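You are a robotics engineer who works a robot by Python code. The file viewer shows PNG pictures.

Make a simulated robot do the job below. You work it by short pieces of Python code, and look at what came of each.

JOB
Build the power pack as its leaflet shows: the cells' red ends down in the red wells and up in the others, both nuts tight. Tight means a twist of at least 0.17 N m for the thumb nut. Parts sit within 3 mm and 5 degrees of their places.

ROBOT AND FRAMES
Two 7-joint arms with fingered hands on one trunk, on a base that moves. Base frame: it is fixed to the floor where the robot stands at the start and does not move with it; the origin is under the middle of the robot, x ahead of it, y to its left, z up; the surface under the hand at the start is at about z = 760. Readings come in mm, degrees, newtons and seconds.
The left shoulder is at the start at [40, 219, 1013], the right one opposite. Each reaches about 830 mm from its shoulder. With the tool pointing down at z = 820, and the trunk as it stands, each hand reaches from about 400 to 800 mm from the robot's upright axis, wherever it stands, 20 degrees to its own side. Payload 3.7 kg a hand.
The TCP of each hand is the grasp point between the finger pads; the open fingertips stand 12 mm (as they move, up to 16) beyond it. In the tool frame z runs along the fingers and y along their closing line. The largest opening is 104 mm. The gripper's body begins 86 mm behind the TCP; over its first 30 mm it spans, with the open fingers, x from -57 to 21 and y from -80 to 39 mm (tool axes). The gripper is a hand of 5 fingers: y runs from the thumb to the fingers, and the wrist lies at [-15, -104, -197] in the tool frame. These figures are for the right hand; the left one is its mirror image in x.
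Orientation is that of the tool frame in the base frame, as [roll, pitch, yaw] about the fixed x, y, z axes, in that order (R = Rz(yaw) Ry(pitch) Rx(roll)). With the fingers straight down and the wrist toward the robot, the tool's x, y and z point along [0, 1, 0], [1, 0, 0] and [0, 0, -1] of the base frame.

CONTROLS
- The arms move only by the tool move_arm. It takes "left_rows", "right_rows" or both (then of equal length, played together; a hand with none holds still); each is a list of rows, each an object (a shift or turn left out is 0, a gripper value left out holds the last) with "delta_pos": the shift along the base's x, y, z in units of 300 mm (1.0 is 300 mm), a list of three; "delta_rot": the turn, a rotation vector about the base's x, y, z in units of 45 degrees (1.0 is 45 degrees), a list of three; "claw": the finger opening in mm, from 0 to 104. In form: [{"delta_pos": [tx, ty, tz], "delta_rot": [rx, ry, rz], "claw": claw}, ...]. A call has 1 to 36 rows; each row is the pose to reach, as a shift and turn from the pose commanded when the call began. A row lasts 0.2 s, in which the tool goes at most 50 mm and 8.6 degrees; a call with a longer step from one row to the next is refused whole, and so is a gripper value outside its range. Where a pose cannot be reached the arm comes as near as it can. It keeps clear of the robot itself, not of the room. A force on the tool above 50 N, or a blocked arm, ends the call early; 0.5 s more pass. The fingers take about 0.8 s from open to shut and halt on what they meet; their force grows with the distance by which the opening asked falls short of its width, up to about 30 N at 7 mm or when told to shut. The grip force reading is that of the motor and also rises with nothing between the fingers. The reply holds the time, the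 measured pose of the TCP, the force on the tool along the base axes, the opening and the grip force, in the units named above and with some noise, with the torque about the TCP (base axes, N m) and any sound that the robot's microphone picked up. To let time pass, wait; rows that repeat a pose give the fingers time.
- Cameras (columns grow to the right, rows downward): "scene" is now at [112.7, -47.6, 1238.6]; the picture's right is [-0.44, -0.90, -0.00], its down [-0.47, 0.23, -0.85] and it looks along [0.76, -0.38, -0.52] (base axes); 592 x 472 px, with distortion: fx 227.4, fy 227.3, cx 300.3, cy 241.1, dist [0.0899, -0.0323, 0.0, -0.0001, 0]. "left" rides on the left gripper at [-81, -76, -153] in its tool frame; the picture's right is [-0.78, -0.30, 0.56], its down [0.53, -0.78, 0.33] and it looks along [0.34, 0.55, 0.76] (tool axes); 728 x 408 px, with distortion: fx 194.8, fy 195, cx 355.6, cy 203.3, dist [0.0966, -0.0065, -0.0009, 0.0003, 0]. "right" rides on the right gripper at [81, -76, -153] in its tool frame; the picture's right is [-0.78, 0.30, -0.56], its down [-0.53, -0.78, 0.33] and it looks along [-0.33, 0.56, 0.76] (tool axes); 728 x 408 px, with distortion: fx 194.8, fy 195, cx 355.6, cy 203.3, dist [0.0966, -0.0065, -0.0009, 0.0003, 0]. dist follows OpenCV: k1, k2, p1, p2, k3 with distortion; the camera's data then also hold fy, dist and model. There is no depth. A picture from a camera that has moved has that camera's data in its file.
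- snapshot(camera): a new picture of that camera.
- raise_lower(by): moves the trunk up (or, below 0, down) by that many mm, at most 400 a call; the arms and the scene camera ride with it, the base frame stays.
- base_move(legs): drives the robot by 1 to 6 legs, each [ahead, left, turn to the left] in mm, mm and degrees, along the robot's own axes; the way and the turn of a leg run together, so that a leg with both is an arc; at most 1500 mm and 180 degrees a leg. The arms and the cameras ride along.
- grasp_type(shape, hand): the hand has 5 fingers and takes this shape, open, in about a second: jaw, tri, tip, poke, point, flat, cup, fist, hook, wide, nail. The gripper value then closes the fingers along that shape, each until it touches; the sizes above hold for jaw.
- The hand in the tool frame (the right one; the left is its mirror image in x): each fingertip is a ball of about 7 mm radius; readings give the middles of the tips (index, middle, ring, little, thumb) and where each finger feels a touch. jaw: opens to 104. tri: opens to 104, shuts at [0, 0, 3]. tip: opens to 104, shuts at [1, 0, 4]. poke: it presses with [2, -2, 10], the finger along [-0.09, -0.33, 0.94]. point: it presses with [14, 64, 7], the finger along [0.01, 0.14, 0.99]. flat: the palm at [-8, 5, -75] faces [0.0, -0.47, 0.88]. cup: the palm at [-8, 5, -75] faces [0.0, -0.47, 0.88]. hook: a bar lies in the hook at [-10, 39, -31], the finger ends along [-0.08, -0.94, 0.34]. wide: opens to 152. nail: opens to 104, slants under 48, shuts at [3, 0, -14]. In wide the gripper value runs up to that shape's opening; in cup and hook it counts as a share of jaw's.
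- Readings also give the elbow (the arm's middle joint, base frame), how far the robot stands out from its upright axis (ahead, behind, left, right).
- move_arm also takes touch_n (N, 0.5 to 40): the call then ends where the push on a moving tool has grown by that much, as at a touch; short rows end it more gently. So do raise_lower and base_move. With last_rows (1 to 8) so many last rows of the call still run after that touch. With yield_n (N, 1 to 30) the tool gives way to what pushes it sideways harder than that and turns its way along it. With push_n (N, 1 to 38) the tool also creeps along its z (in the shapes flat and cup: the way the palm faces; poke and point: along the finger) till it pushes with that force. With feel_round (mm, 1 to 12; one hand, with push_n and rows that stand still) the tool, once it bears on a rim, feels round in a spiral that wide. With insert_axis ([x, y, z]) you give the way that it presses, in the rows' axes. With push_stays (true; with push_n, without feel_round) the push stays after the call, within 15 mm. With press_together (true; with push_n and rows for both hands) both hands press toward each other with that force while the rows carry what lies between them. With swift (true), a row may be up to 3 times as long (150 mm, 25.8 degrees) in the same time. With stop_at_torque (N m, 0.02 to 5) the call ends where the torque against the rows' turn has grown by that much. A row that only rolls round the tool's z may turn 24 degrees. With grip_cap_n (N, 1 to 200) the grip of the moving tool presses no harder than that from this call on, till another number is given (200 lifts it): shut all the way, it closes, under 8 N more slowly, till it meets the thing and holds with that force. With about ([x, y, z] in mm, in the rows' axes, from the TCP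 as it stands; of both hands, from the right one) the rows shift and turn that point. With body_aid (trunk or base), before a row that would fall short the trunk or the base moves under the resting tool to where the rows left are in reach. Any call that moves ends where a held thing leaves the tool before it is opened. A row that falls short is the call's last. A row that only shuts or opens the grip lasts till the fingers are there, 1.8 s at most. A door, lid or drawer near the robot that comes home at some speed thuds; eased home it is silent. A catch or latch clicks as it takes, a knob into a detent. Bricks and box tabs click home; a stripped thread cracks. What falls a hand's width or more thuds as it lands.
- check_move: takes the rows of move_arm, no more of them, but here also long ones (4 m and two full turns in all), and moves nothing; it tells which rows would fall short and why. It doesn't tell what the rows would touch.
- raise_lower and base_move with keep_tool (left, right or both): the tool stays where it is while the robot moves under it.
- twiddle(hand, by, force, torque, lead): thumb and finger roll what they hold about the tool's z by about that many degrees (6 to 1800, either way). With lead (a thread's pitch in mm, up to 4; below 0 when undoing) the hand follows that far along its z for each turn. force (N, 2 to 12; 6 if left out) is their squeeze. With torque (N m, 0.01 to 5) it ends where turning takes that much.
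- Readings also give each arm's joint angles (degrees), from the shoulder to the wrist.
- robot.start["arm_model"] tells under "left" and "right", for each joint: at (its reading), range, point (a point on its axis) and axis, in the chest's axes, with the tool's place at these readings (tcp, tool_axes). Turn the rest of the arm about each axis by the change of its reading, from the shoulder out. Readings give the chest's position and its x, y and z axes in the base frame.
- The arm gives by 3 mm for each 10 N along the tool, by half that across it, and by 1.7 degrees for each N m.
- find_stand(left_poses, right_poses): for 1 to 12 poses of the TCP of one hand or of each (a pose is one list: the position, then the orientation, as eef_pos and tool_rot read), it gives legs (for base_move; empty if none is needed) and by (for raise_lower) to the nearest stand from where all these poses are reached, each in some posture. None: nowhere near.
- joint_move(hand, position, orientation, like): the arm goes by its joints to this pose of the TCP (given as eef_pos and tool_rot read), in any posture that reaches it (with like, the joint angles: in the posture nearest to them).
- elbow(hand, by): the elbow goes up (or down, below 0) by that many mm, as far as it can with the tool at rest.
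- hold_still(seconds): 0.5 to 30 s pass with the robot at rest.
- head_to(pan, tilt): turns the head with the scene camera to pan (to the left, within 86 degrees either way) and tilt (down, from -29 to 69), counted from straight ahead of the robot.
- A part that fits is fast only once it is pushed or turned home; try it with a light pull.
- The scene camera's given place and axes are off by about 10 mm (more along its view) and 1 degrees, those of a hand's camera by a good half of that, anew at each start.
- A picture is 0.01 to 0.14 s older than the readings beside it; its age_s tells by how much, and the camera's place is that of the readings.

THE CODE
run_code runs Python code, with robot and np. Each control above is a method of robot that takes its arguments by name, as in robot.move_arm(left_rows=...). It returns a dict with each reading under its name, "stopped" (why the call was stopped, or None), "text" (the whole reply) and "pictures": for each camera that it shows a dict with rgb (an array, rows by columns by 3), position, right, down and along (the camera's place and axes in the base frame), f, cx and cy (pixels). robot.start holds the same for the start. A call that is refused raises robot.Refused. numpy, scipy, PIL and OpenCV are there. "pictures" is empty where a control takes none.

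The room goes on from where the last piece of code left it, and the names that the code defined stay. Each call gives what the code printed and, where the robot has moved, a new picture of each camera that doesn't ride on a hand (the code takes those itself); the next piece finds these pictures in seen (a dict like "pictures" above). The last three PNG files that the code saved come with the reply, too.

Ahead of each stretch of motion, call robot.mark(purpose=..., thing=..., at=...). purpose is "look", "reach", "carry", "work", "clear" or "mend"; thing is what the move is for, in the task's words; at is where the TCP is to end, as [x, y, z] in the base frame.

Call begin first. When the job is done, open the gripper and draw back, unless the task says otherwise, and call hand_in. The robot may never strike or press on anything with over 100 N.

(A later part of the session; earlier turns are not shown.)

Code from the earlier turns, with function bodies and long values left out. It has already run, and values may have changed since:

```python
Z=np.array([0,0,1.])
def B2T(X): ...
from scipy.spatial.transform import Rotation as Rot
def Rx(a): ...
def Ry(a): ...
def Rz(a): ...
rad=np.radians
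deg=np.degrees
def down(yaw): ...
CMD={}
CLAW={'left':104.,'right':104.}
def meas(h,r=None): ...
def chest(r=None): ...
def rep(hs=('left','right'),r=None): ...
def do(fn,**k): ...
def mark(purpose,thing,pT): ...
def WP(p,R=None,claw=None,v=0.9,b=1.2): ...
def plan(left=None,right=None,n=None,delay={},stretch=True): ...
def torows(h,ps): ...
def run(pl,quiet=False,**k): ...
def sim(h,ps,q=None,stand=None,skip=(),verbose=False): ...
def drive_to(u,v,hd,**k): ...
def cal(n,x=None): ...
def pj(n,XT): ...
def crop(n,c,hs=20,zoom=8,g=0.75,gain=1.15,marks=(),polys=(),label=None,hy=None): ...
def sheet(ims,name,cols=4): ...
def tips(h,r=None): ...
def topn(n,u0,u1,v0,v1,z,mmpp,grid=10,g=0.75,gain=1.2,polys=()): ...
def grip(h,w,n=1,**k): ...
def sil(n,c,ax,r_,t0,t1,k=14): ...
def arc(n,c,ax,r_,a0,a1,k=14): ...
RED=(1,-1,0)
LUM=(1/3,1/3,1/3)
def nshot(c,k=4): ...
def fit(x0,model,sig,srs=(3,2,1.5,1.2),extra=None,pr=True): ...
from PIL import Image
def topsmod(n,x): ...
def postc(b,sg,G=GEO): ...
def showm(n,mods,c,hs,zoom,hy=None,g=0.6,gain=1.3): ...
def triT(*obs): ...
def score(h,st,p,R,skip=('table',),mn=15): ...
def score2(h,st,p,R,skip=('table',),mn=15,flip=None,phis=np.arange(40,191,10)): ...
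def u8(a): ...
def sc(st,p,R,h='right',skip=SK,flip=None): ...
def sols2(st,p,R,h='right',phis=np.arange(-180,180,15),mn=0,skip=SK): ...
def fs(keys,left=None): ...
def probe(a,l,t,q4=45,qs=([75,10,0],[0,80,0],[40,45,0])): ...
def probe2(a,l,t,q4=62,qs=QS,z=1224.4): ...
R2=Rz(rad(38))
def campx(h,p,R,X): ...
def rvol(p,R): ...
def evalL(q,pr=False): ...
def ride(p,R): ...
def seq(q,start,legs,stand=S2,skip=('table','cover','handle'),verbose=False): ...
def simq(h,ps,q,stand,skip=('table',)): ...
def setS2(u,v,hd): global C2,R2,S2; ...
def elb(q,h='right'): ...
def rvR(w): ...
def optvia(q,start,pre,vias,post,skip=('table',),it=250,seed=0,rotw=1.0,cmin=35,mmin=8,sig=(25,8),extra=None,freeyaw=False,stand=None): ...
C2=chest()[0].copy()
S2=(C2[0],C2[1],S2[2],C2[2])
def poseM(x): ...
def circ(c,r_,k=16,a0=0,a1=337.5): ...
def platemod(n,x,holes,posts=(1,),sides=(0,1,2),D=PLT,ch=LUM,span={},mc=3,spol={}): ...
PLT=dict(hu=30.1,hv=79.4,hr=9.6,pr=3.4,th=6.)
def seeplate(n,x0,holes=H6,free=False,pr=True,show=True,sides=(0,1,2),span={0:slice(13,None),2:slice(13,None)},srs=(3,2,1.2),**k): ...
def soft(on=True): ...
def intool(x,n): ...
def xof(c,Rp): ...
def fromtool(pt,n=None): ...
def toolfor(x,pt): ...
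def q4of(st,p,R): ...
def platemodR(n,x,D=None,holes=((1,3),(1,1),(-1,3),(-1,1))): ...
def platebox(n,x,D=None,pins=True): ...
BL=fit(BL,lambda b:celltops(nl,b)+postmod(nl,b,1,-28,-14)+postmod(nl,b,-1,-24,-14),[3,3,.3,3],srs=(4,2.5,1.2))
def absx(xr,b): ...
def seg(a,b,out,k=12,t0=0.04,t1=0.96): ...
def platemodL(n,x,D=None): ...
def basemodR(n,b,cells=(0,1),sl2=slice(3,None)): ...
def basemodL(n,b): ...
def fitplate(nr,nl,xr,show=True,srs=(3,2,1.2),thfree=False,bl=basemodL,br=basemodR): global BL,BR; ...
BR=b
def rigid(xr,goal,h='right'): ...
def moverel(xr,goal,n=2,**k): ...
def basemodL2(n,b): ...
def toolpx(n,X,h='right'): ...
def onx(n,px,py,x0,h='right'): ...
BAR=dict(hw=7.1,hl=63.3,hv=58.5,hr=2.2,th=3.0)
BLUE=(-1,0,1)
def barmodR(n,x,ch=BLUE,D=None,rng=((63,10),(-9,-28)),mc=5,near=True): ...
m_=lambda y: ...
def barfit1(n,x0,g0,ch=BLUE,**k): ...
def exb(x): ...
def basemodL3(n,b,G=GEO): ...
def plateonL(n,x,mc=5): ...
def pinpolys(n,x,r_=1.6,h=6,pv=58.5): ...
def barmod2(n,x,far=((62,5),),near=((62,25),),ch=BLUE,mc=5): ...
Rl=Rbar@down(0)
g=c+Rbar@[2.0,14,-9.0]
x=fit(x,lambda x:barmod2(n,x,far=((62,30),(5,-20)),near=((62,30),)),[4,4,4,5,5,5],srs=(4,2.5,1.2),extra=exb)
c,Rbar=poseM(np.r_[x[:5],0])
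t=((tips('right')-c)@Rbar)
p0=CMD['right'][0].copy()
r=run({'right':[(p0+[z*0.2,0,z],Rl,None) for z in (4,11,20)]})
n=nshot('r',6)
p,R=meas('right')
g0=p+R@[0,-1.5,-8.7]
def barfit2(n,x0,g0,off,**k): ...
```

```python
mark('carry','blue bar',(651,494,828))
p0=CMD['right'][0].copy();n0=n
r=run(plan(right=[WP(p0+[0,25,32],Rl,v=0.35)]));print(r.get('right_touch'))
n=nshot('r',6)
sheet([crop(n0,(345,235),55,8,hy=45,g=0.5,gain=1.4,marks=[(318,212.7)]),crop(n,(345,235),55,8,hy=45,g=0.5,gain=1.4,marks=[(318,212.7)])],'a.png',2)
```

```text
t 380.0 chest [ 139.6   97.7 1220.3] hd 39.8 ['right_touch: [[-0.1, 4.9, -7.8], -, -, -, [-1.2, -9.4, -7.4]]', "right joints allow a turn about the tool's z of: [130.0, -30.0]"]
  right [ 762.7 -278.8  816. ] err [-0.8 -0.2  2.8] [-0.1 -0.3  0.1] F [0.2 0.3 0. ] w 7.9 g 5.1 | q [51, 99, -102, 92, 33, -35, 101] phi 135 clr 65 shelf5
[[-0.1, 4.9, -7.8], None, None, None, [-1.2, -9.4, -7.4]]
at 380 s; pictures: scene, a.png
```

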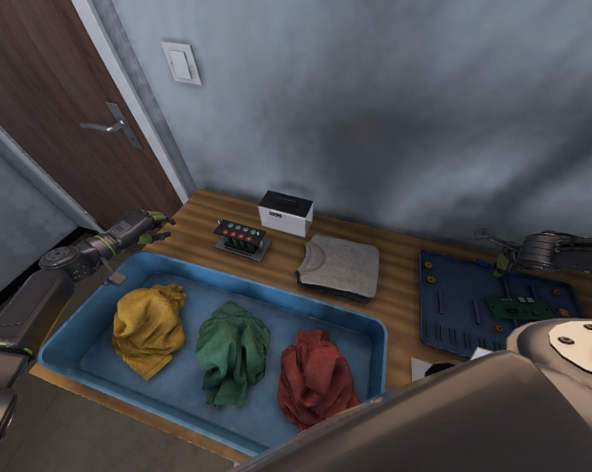

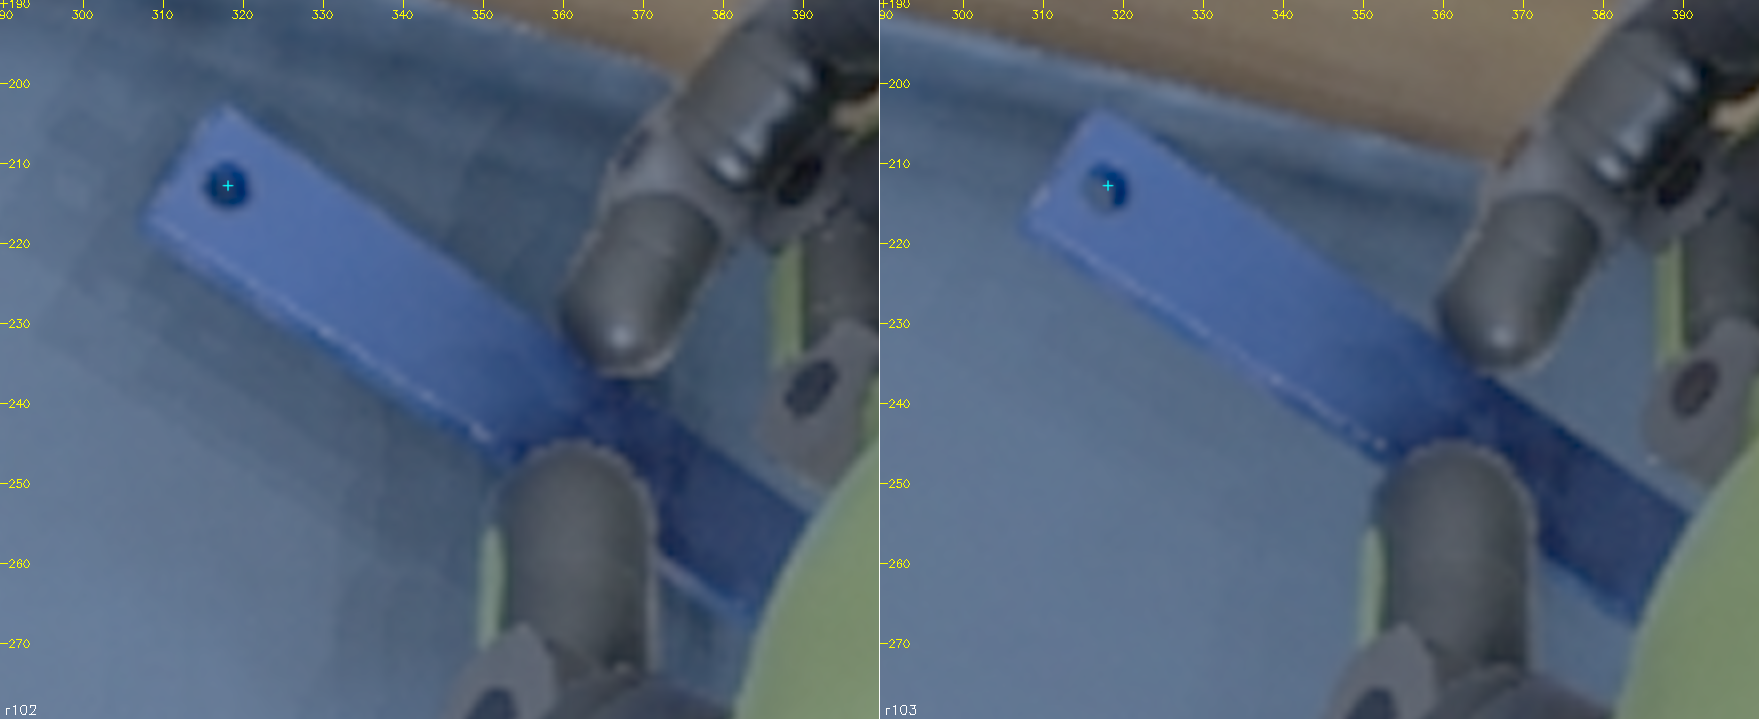

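```python
def restand():
    global S2,C2,R2
    C,Rch=chest();hd=deg(np.arctan2(Rch[1,0],Rch[0,0]));S2=(C[0],C[1],hd,C[2]);C2=C.copy();R2=Rz(rad(hd))
r=drive_to(139,138,39.8);rep();restand()
n=nshot('r',6);p,R=meas('right');g0=p+R@[0,-1.5,-8.7]
def barfit2(n,x0,g0,off,yaw=None,**k):
    def ex(x):
        c,Rq=poseM(x);d=Rq.T@(g0-c);return [d[0]/1.5,(d[1]-off)/3,d[2]/1.0,x[5]/6,(x[3]-yaw)/1.5]
    return fit(x0,lambda x:barmod2(n,x,**k),[4,4,4,8,12,6],srs=(4,3,1.5,1.2),extra=ex)
yw=deg(np.arctan2(R[1,1],R[0,1]));Rq=Rz(rad(yw))
x1=barfit2(n,list(g0-Rq@[0,11,0])+[yw,-1,0],g0,11,yaw=yw,far=((62,28),(0,-15)),near=((62,28),));PT=intool(np.r_[x1[:5],0],n);print(yw,PT[0])
sheet([showm(n,barmod2(n,x1,far=((62,28),(0,-15)),near=((62,28),)),(345,235),55,9,hy=45)],'a.png',1)
```

```text
t 381.4 chest [ 140.9  140.4 1220.2] hd 39.9 ['right_touch: [[-0.2, 5.1, -8.0], -, -, -, [-1.1, -9.0, -7.8]]']
  left [546.  689.3 890.6] err [0. 0. 0.] [0. 0. 0.] F [ 0.4  0.8 -0.5] w 19.3 g 0.1 | q [46, 29, -45, 50, 134, -40, -99] phi 56 clr 30 bin14
  right [ 763.9 -236.2  816.7] err [0. 0. 0.] [0. 0. 0.] F [-0.7  1.   0.6] w 7.9 g 5.9 | q [51, 99, -102, 91, 33, -34, 101] phi 135 clr 90 shelf5
fit [759.05, -245.05, 825.76, -21.5, -0.25, -1.9] sd [0.64, 0.68, 1.04, 1.19, 2.39, 1.96] n 42/59 med 0.09
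-21.76916196012695 [-10.9  -1.2  -8. ]
at 381 s; pictures: scene, a.png
```

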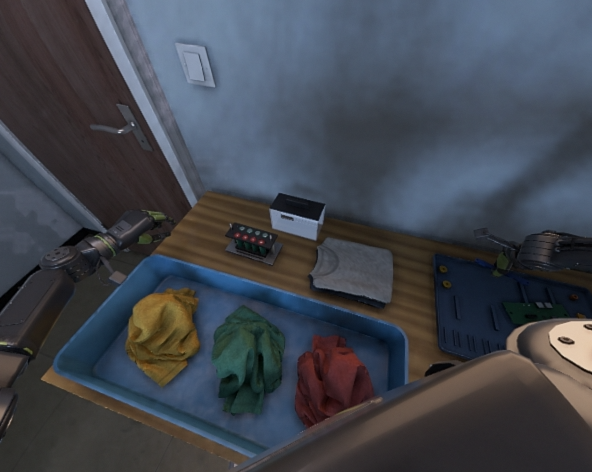

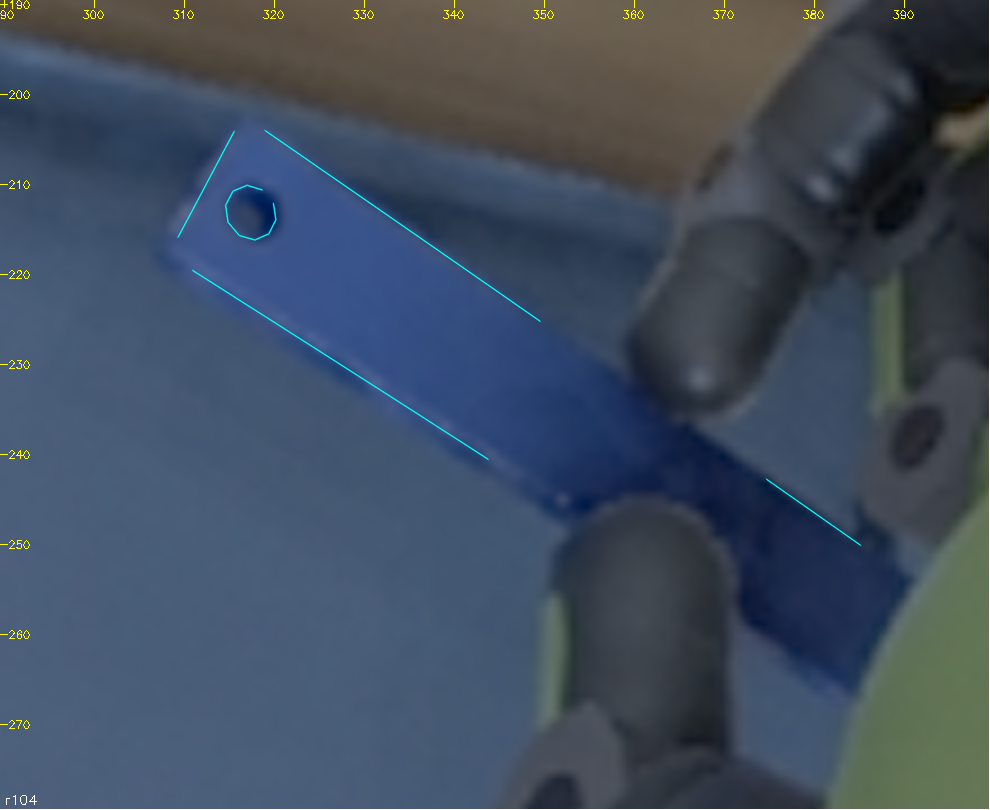

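```python
pe,Re=toolfor(absx([14.9+2.5,0,856,0,0,0],[636.3,482,-0.9,0]),PT);print(pe)
p0,R0_=CMD['right']
w=[WP((752,-110,870),Rz(rad(3))@R0_,v=0.8),WP((680,190,915),Rz(rad(-6))@Re,v=0.85),WP(pe+[3,-22,48],Re,v=0.7,b=0.6),WP(pe+[0,0,22],Re,v=0.4,b=0.2),WP(pe,Re,v=0.3)]
ps=plan(right=w)['right'];sim('right',ps,skip=('table','pack'))
def barbox(n,x):
    c,R=poseM(x);T=lambda X:c+np.array(X,float)@R.T;hu,hv,th=BAR['hw'],BAR['hl'],BAR['th']
    return [pj(n,X) for X in [T([[hu,hv,0],[-hu,hv,0],[-hu,-hv,0],[hu,-hv,0],[hu,hv,0]]),T([[hu,hv,-th],[-hu,hv,-th],[-hu,-hv,-th]])]+[T(circ([0,s*BAR['hv'],0],BAR['hr'],12,0,360)[0]) for s in (1,-1)]]
ck=robot.check_move(right_rows=torows('right',ps))['text'];print(ck[:60])
if 'every row is in reach' in ck:
    mark('carry','blue bar',pe-[2.5,0,17])
    r=run({'right':ps});print(r.get('right_touch'))
    nr=nshot('r',6);nl=nshot('l',6);print(nr,nl)
    x0=fromtool(PT)
    sheet([crop(nr,pj(nr,[640,515,840])[0],70,9,hy=55,g=0.55,polys=barbox(nr,x0))],'a.png',1)
    sheet([crop(nl,pj(nl,[640,470,845])[0],75,9,hy=62,g=0.55,polys=barbox(nl,x0))],'b.png',1)
```

```text
[655.1 491.8 847. ]
 sim right 23 rows: clr 82 cover15 @22 lim 6@13 err 0.1 dq 11 end [70, -3, -87, 43, 35, -84, 92] phi 79
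every row is in reach
right fingertips at the last pose, as 
t 387.1 chest [ 139.8  141.7 1218.8] hd 39.8 ['right_touch: [[-0.5, 5.1, -8.0], -, -, -, [-2.4, -9.4, -6.8]]', "right joints allow a turn about the tool's z of: [10.0, -110.0]"]
  right [656.2 491.1 847.3] err [ 1.1 -0.7  0.3] [ 0.3 -0.   0.2] F [ 1.   0.1 -0.8] w 7.9 g 6.2 | q [69, -1, -86, 46, 34, -84, 93] phi 78 clr 36 pack15
[[-0.5, 5.1, -8.0], None, None, None, [-2.4, -9.4, -6.8]]
r105 l123
at 387 s; pictures: scene, a.png, b.png
```

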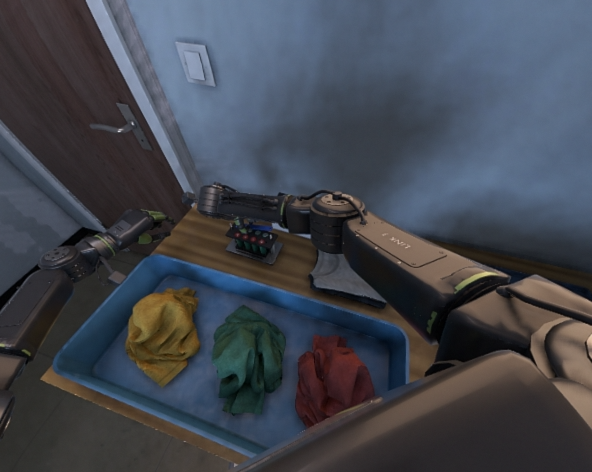

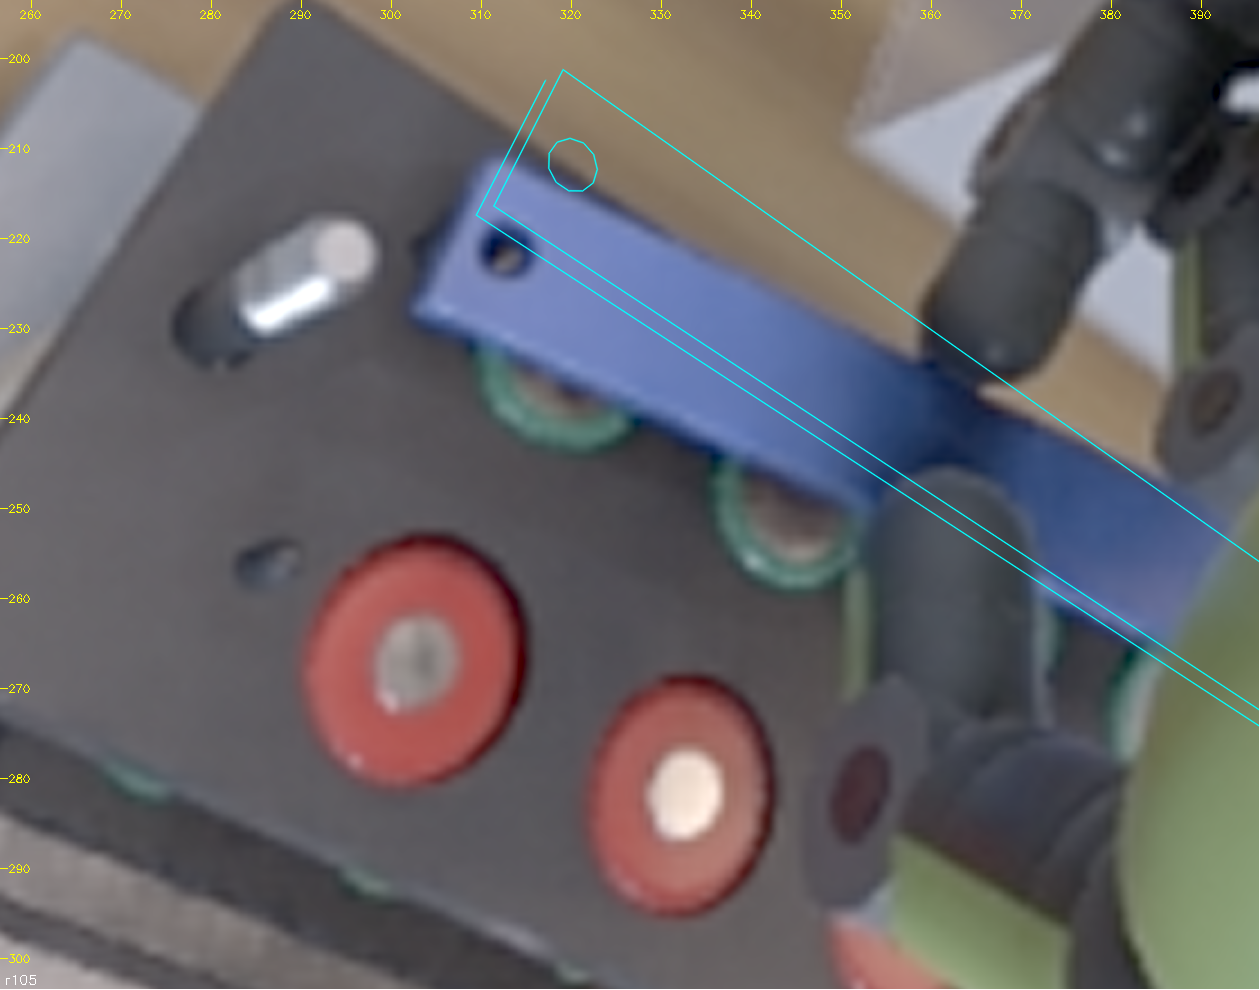

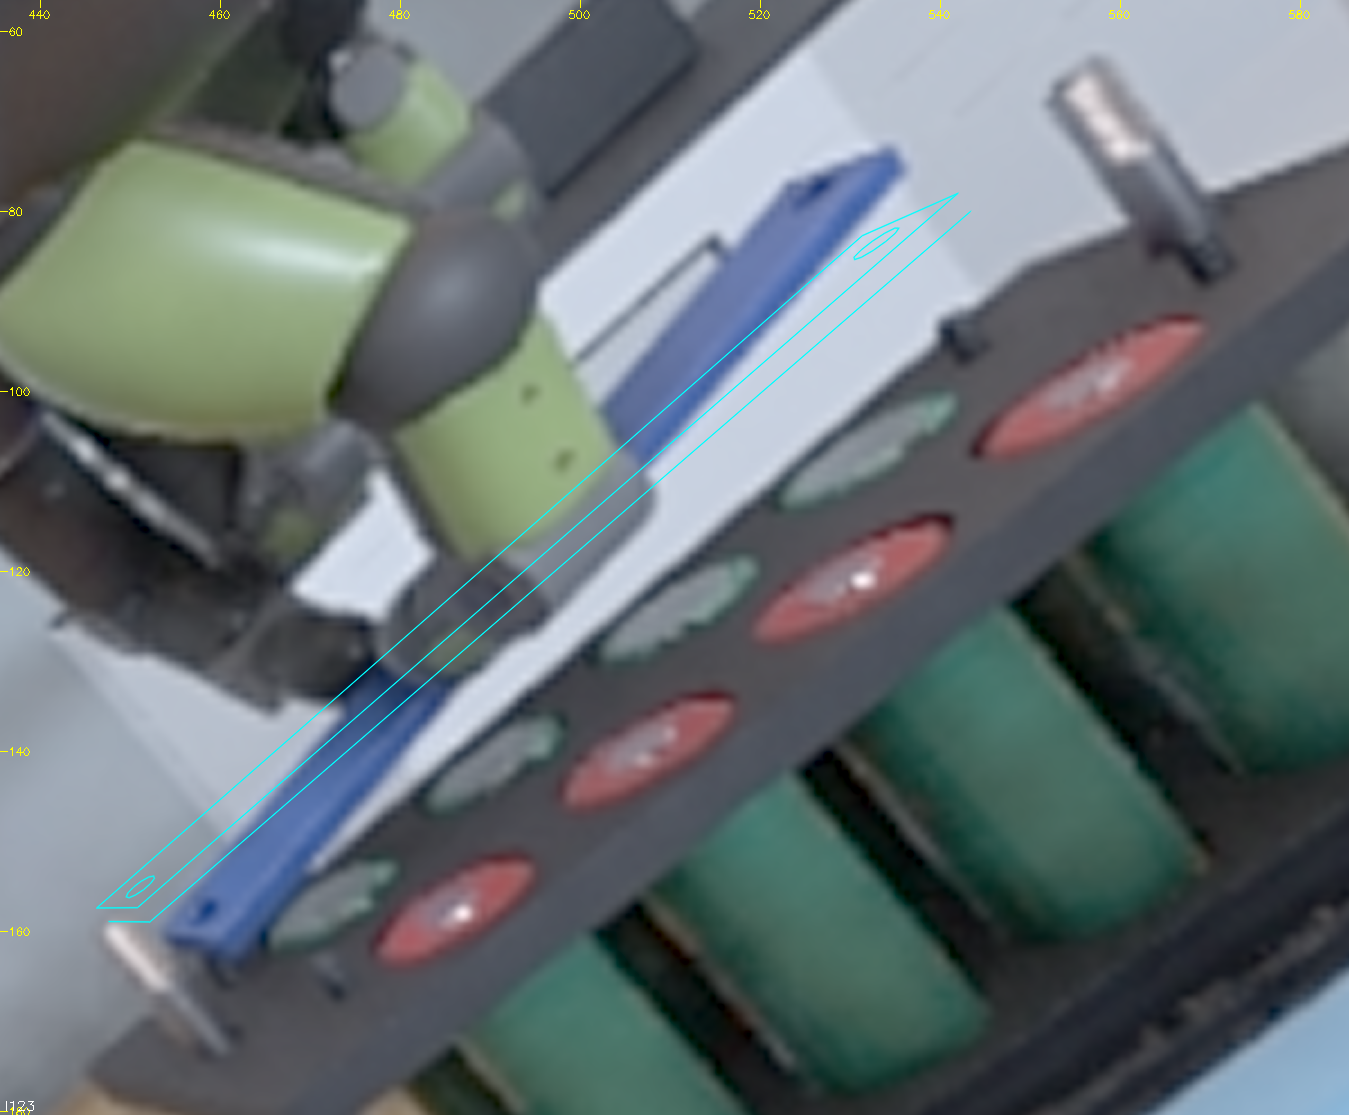

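```python
def packR(n,b,red=((-1,3),(-1,1)),back=(76,56),left=True,front=(75,20)):
    """seated plate seen by the right camera; b=u,v,yaw,dz"""
    c,R=poseM([b[0],b[1],835.5+b[3],b[2],0,0]);T=lambda X:c+X@R.T;hu,hv=PLT['hu'],PLT['hv'];o=[]
    def add(s,ch,pol,mc): o.append((n,T(s[0]),T(s[1]),ch,pol,mc))
    for a,k in red: add(circ([14.9*a,14.*k,0],9.1,16),RED,1,15)
    if left: add(seg([hu,hv,0],[-hu,hv,0],[0,1,0],16),LUM,-1,6)
    if back: add(seg([hu,back[0],0],[hu,back[1],0],[1,0,0],8),LUM,-1,6)
    pc=postc(b,1);o.append((n,*arc(n,pc-Z*0.4,Z,2.45,110,250,6),LUM,1,15))
    o+=[(n,X,Xo,LUM,1,15) for X,Xo in sil(n,pc,Z,2.7,-12,-2,6)]
    return o
def packL(n,b,far=None,reds=(3,1,-1,-3),postl=(-20,-2),postr=(-14,-2)):
    c,R=poseM([b[0],b[1],835.5+b[3],b[2],0,0]);T=lambda X:c+X@R.T;hu,hv,th=PLT['hu'],PLT['hv'],8.;o=[]
    def add(s,ch,pol,mc): o.append((n,T(s[0]),T(s[1]),ch,pol,mc))
    add(seg([-hu,hv,0],[-hu,-hv,0],[0,0,1],30),LUM,-1,2.5)
    add(seg([hu,(far or (30,-75))[0],0],[hu,(far or (30,-75))[1],0],[0,0,1],20),LUM,-1,8)
    add(seg([hu,-hv,0],[-hu,-hv,0],[0,-1,1],14),LUM,-1,8)
    add(seg([hu,hv,-th],[-hu,hv,-th],[0,1,-1],10),LUM,-1,8)
    add(seg([-hu,-hv,0],[-hu,-hv,-th],[0,-1,0],5,.2,.8),LUM,-1,6)
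    for k in reds: add(circ([-14.9,14.*k,0],9.0,16),RED,1,15)
    if postr: o+=[(n,X,Xo,LUM,-1,15) for X,Xo in sil(n,postc(b,-1),Z,2.75,-22,-13,6)]
    return o
def barL(n,x,ch=BLUE,segs=((62,22),(-28,-62)),mc=10):
    c,R=poseM(x);T=lambda X:c+X@R.T;hw,hl,th=BAR['hw'],BAR['hl'],BAR['th'];o=[]
    def add(s,ch_,pol,mc_): o.append((n,T(s[0]),T(s[1]),ch_,pol,mc_))
    for a,b in segs:
        add(seg([hw,a,0],[hw,b,0],[0.3,0,1],12),ch,1,mc);add(seg([-hw,a,-th],[-hw,b,-th],[-0.3,0,-1],12),ch,1,mc)
    add(seg([hw,-hl,0],[-hw,-hl,0],[0,-1,1],6,.1,.9),ch,1,mc);add(seg([-hw,-hl,0],[-hw,-hl,-th],[0,-1,0],3,.3,.7),ch,1,mc)
    add(seg([hw,hl,-th],[-hw,hl,-th],[0,1,-1],6,.1,.9),ch,1,mc);add(seg([hw,hl,0],[hw,hl,-th],[0,1,0],3,.3,.7),ch,1,mc)
    return o
def barR(n,x,ch=BLUE,segs=((62,22),(2,-18)),mc=10):
    c,R=poseM(x);T=lambda X:c+X@R.T;hw,hl,th=BAR['hw'],BAR['hl'],BAR['th'];o=[]
    cam=R.T@(B2T(cal(n)['position'])-c)
    def add(s,ch_,pol,mc_): o.append((n,T(s[0]),T(s[1]),ch_,pol,mc_))
    for a,b in segs:
        add(seg([hw,a,0],[hw,b,0],[1,0,0],12),ch,1,mc);add(seg([-hw,a,-th],[-hw,b,-th],[-1,0,0],12),ch,1,mc)
    ze=-th if cam[1]>hl else 0
    add(seg([hw,hl,ze],[-hw,hl,ze],[0,1,0],7,.12,.88),ch,1,mc);add(circ([0,BAR['hv'],0],BAR['hr'],10,0,324),LUM,-1,6)
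    return o
PIN=dict(pv=58.5,h=6.0)
def fitbar(nr,nl,xr,row=1,ch=BLUE,srs=(4,2.5,1.2),show=True,kr={},kl={},kpr={},kpl={}):
    global BR,BL
    m=lambda y:barR(nr,absx(y[:6],y[6:10]),ch,**kr)+packR(nr,y[6:10],**kpr)+barL(nl,absx(y[:6],y[10:14]),ch,**kl)+packL(nl,y[10:14],**kpl)
    y=fit(np.r_[xr,BR,BL],m,[4,4,4,4,5,8]+[3,3,.5,3]+[2,2,.3,2],srs=srs,pr=False,extra=lambda y:[(y[8]-y[12])/0.3])
    BR=y[6:10];BL=y[10:14];c,R=poseM(y[:6]);o={sg:c+R@[0,BAR['hv']*sg,-BAR['th']]-[14.9*row,PIN['pv']*sg,835.5+PIN['h']] for sg in (1,-1)}
    print('rel',y[:6].round(2).tolist(),'BR',BR.round(1),'BL',BL.round(1));print(' hole-pin L',o[1].round(2).tolist(),'R',o[-1].round(2).tolist())
    if show:
        M=m(y);pp=lambda n,b:pinpolys(n,[b[0],b[1],835.5+b[3],b[2],0,0])
        sheet([crop(nr,pj(nr,[640,520,840])[0],70,9,hy=50,g=0.55,polys=[pj(nr,q[1]) for q in M if q[0]==nr]+pp(nr,BR)),crop(nl,pj(nl,[643,475,842])[0],70,9,hy=58,g=0.55,polys=[pj(nl,q[1]) for q in M if q[0]==nl]+pp(nl,BL))],'a.png',1)
    return y[:6],o
BR=fit([636,483,-1,2],lambda b:packR(nr,b),[3,3,.5,3],srs=(5,2.5,1.2));BL=fit([637.5,481.7,-1,-1],lambda b:packL(nl,b),[3,3,.3,3],srs=(5,2.5,1.2))
hl_,e1=triT((nr,313,221.5),(nl,458.5,157.7));print(hl_,e1)
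xr,o=fitbar(nr,nl,[17,1,857,0,-9,0],srs=(6,4,2.5,1.2))
```

```text
fit [634.58, 484.49, -1.27, 1.88] sd [0.22, 0.11, 0.19, 0.39] n 73/74 med 0.15
fit [638.86, 480.59, -1.08, -1.03] sd [0.49, 0.35, 0.2, 0.22] n 125/155 med 0.22
[649.6 537.7 848.5] [np.float64(0.8), np.float64(0.5)]
rel [17.54, -2.72, 856.89, 6.51, -9.22, -13.74] BR [634.4 484.5  -1.4   2. ] BL [639.1 480.4  -1.1  -1.1]
 hole-pin L [-0.94, -3.99, 3.41] R [7.73, -2.24, 21.62]
at 387 s; pictures: none, as the robot has not moved
```

```python
xr,o=fitbar(nr,nl,xr,srs=(2.5,1.2))
Image.open('a.png').save('c.png')
```

```text
rel [17.56, -2.7, 856.89, 6.67, -9.24, -14.45] BR [634.3 484.5  -1.5   2. ] BL [639.2 480.4  -1.2  -1.2]
 hole-pin L [-0.93, -3.97, 3.43] R [7.82, -2.21, 21.61]
at 387 s; pictures: none, as the robot has not moved
```

```python
_sheet=sheet
def sheet(ims,name,cols=4):
    _sheet(ims,name,cols);im=Image.open(name);m=max(im.size)
    if m>1950: im.resize((im.size[0]*1950//m,im.size[1]*1950//m),Image.LANCZOS).save(name)
xr,o=fitbar(nr,nl,xr,srs=(2.5,1.2))
```

```text
rel [17.6, -2.69, 856.87, 6.68, -9.25, -14.37] BR [634.3 484.5  -1.5   2. ] BL [639.2 480.4  -1.2  -1.2]
 hole-pin L [-0.91, -3.96, 3.4] R [7.88, -2.2, 21.61]
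at 387 s; pictures: a.png
```

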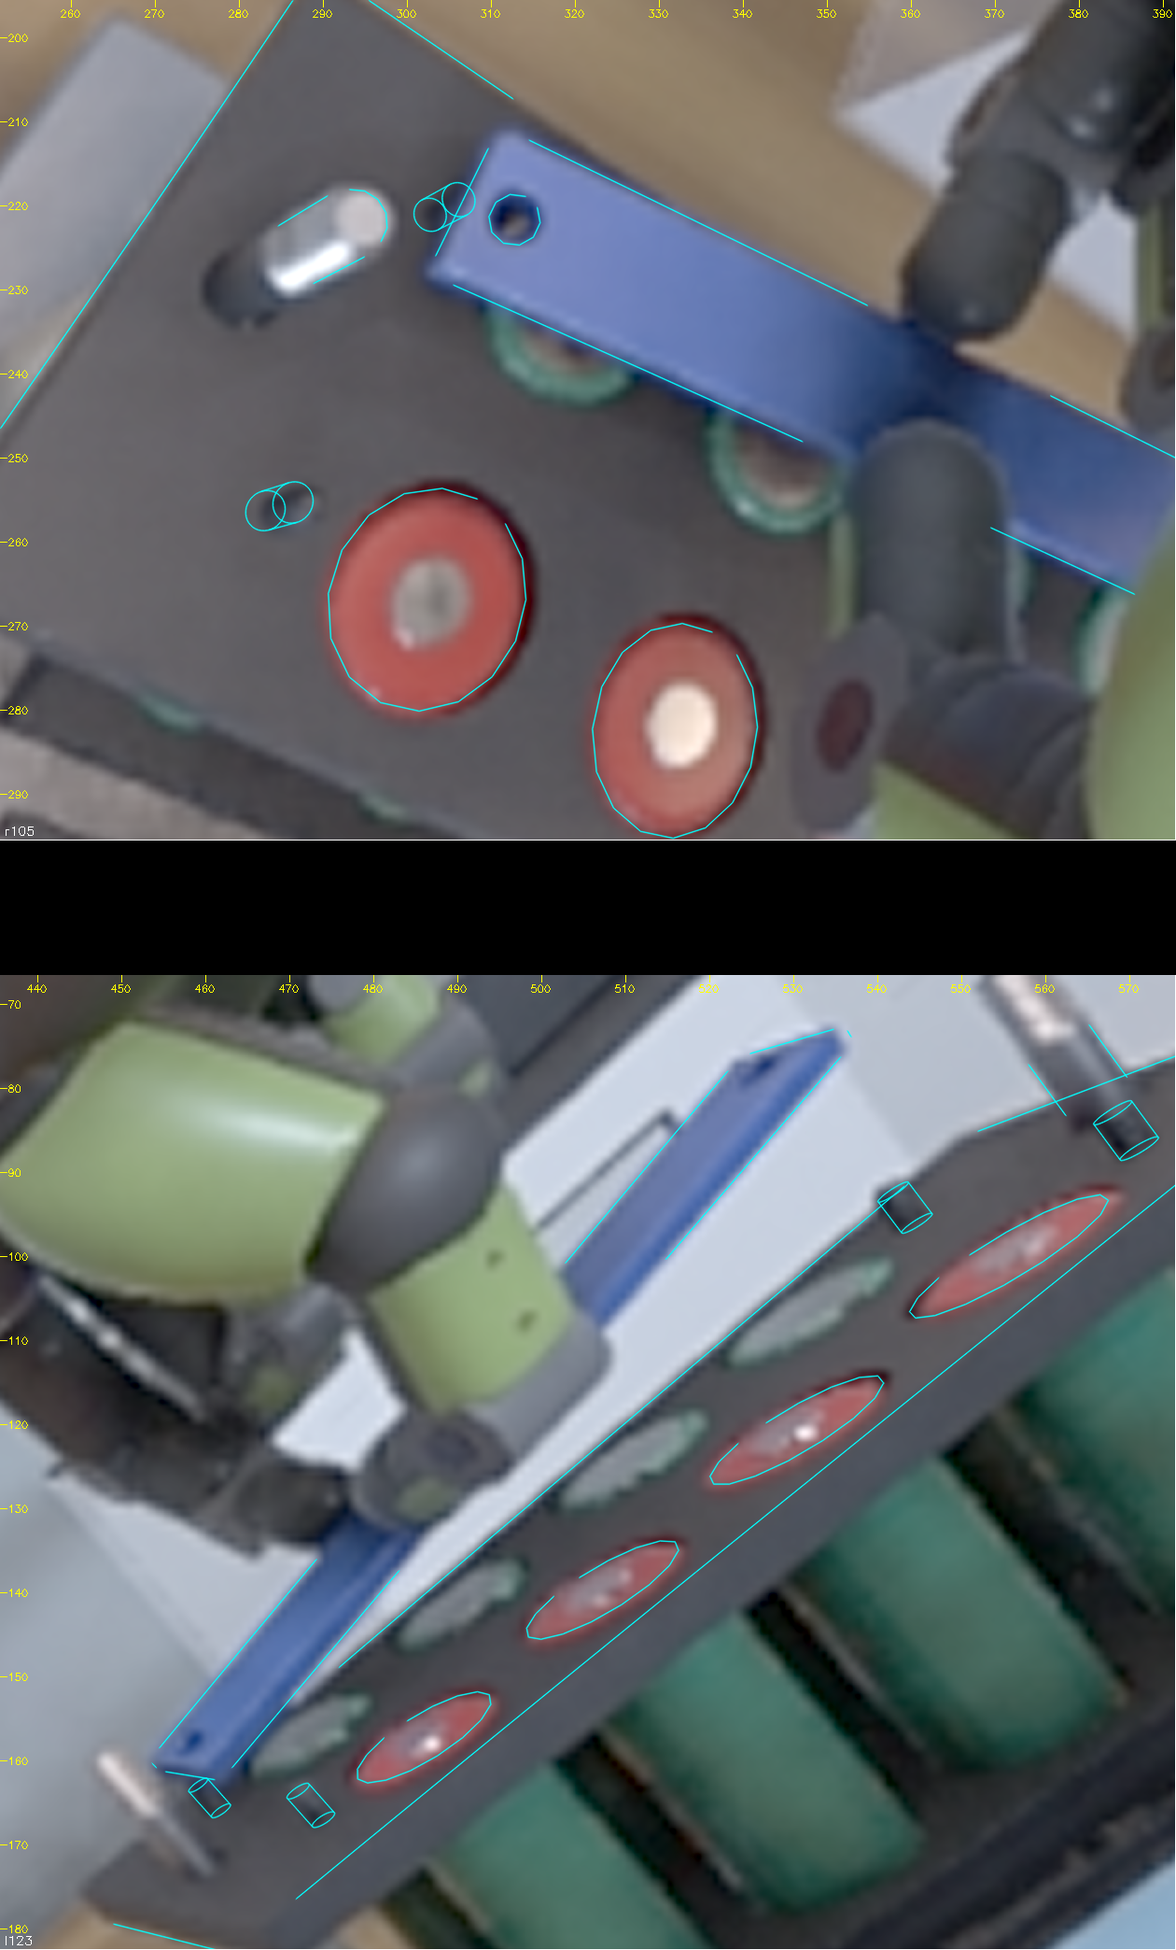

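```python
PIN['pv']=58.1;BAR['hv']=58.1;BAR['hl']=62.5
def bargoal(oL,roll,pitch,yaw=0,row=1,sg=1):
    R=Rz(rad(yaw))@Rx(rad(roll))@Ry(rad(pitch));c=np.array([14.9*row,PIN['pv']*sg,835.5+PIN['h']])+oL-R@[0,BAR['hv']*sg,-BAR['th']];return xof(c,R)
xr,o=fitbar(nr,nl,xr,srs=(1.5,1.2),show=False)
g=bargoal(np.array([0,0.3,3.0]),-2.5,-4);p1,R1=rigid(xr,g);print(p1-CMD['right'][0],Rot.from_matrix(R1@CMD['right'][1].T).as_rotvec(degrees=True),q4of(S2,p1,R1))
r=moverel(xr,g,4);print(r.get('right_touch'))
nr=nshot('r',6);nl=nshot('l',6);BR=fit(BR,lambda b:packR(nr,b),[3,3,.5,3],srs=(4,2.5,1.2),pr=False);xr,o=fitbar(nr,nl,g)
```

```text
rel [17.55, -2.3, 856.85, 6.65, -9.32, -14.38] BR [634.3 484.5  -1.5   2. ] BL [639.2 480.4  -1.2  -1.2]
 hole-pin L [-0.88, -3.58, 3.37] R [7.76, -1.82, 21.6]
[-2.9  3.7 -5.2] [ 6.3 10.6 -5.4] (np.float64(41.19110005873808), np.float64(585.1446489766897))
t 388.4 chest [ 139.8  141.8 1218.8] hd 39.8 ['right_touch: [[0.2, 6.3, -7.7], -, -, -, [-2.1, -7.7, -7.8]]', "right joints allow a turn about the tool's z of: [10.0, -110.0]"]
  right [653.1 494.5 840.3] err [ 0.9 -1.  -1.5] [ 0.1  0.2 -0.1] F [0.  0.1 0.3] w 8.3 g 6.2 | q [68, 0, -79, 43, 41, -81, 92] phi 72 clr 30 pack15
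[[0.2, 6.3, -7.7], None, None, None, [-2.1, -7.7, -7.8]]
rel [17.08, 0.14, 847.14, 0.29, 0.36, -3.54] BR [635.9 483.7  -1.    1.3] BL [639.2 480.5  -1.2  -1.2]
 hole-pin L [2.04, 0.15, 3.01] R [2.68, 0.16, 2.27]
at 388 s; pictures: scene, a.png
```

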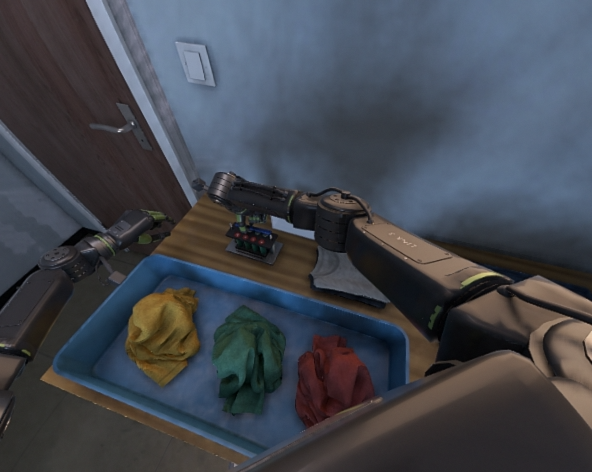

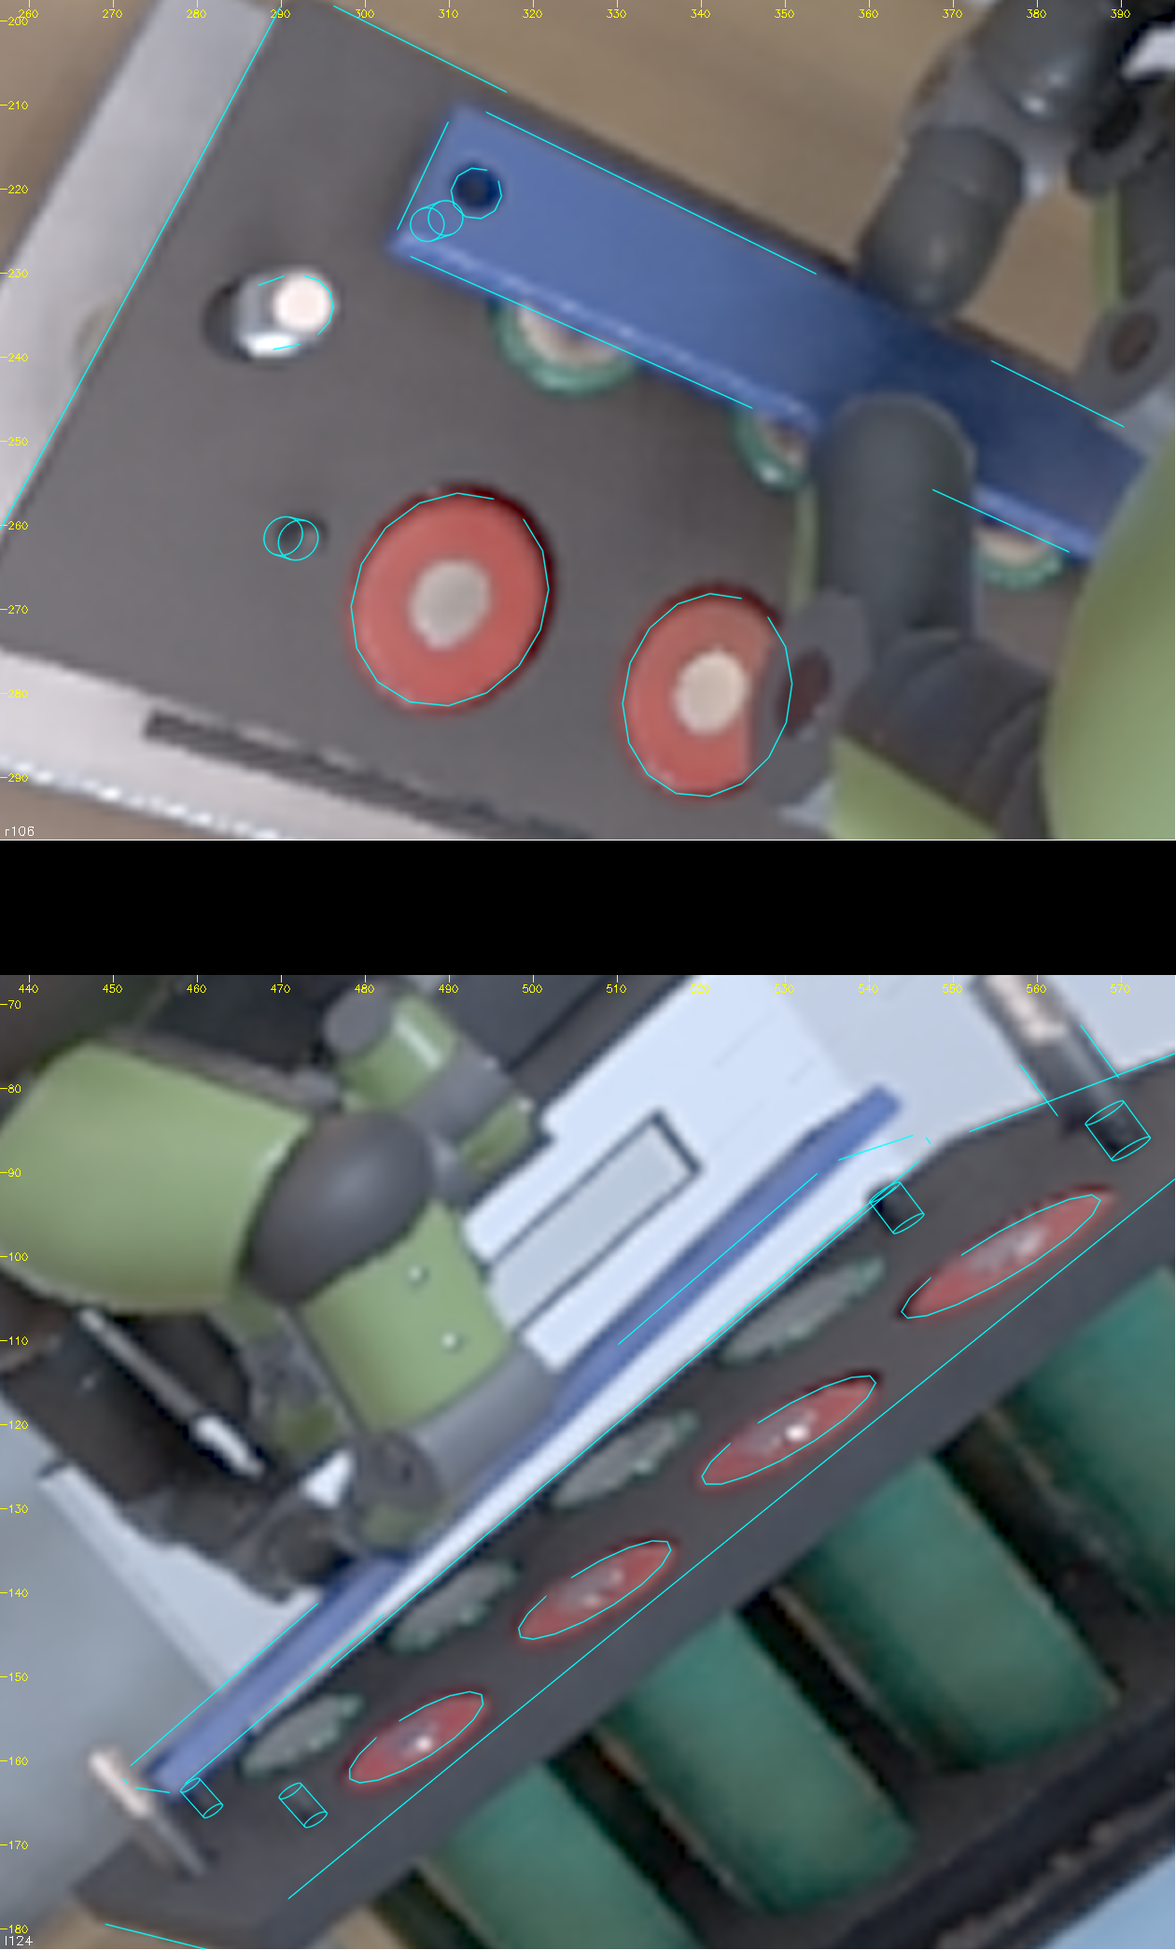

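```python
def barL(n,x,ch=BLUE,segs=((62,22),(-28,-62)),mc=10):
    c,R=poseM(x);T=lambda X:c+X@R.T;hw,hl,th=BAR['hw'],BAR['hl'],BAR['th'];o=[];cam=R.T@(B2T(cal(n)['position'])-c)
    def add(s,ch_,pol,mc_): o.append((n,T(s[0]),T(s[1]),ch_,pol,mc_))
    up=cam[2]>0;dn=cam[2]<-th
    for a,b in segs:
        w=hw if up else -hw;add(seg([w,a,0],[w,b,0],[0,0,1],12),ch,1,mc);w=hw if dn else -hw;add(seg([w,a,-th],[w,b,-th],[0,0,-1],12),ch,1,mc)
    add(seg([-hw,-hl,0],[-hw,-hl,-th],[0,-1,0],4,.25,.75),ch,1,mc);add(seg([hw,hl,0],[hw,hl,-th],[0,1,0],4,.25,.75),ch,1,mc)
    return o
for pit in (4,9,14):
    xr_,o=fitbar(nr,nl,bargoal(np.array([1.5,0,2.0]),-3,pit,0.5),srs=(3,2,1.2),show=pit==9,kr=dict(segs=((62,22),(-8,-18))))
    if pit==9: xr=xr_
```

```text
rel [17.26, -0.01, 848.67, -0.81, -3.32, 8.36] BR [635.8 483.7  -1.1   1.4] BL [639.  480.6  -1.1  -1.1]
 hole-pin L [2.25, -0.28, 0.88] R [1.59, -0.09, 7.54]
rel [17.27, -0.01, 848.68, -0.82, -3.35, 8.65] BR [635.8 483.7  -1.1   1.4] BL [639.  480.6  -1.1  -1.1]
 hole-pin L [2.24, -0.28, 0.87] R [1.6, -0.08, 7.57]
rel [17.28, 0.0, 848.69, -0.84, -3.38, 8.88] BR [635.8 483.7  -1.1   1.4] BL [639.  480.6  -1.1  -1.1]
 hole-pin L [2.24, -0.27, 0.85] R [1.59, -0.07, 7.61]
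at 388 s; pictures: a.png
```

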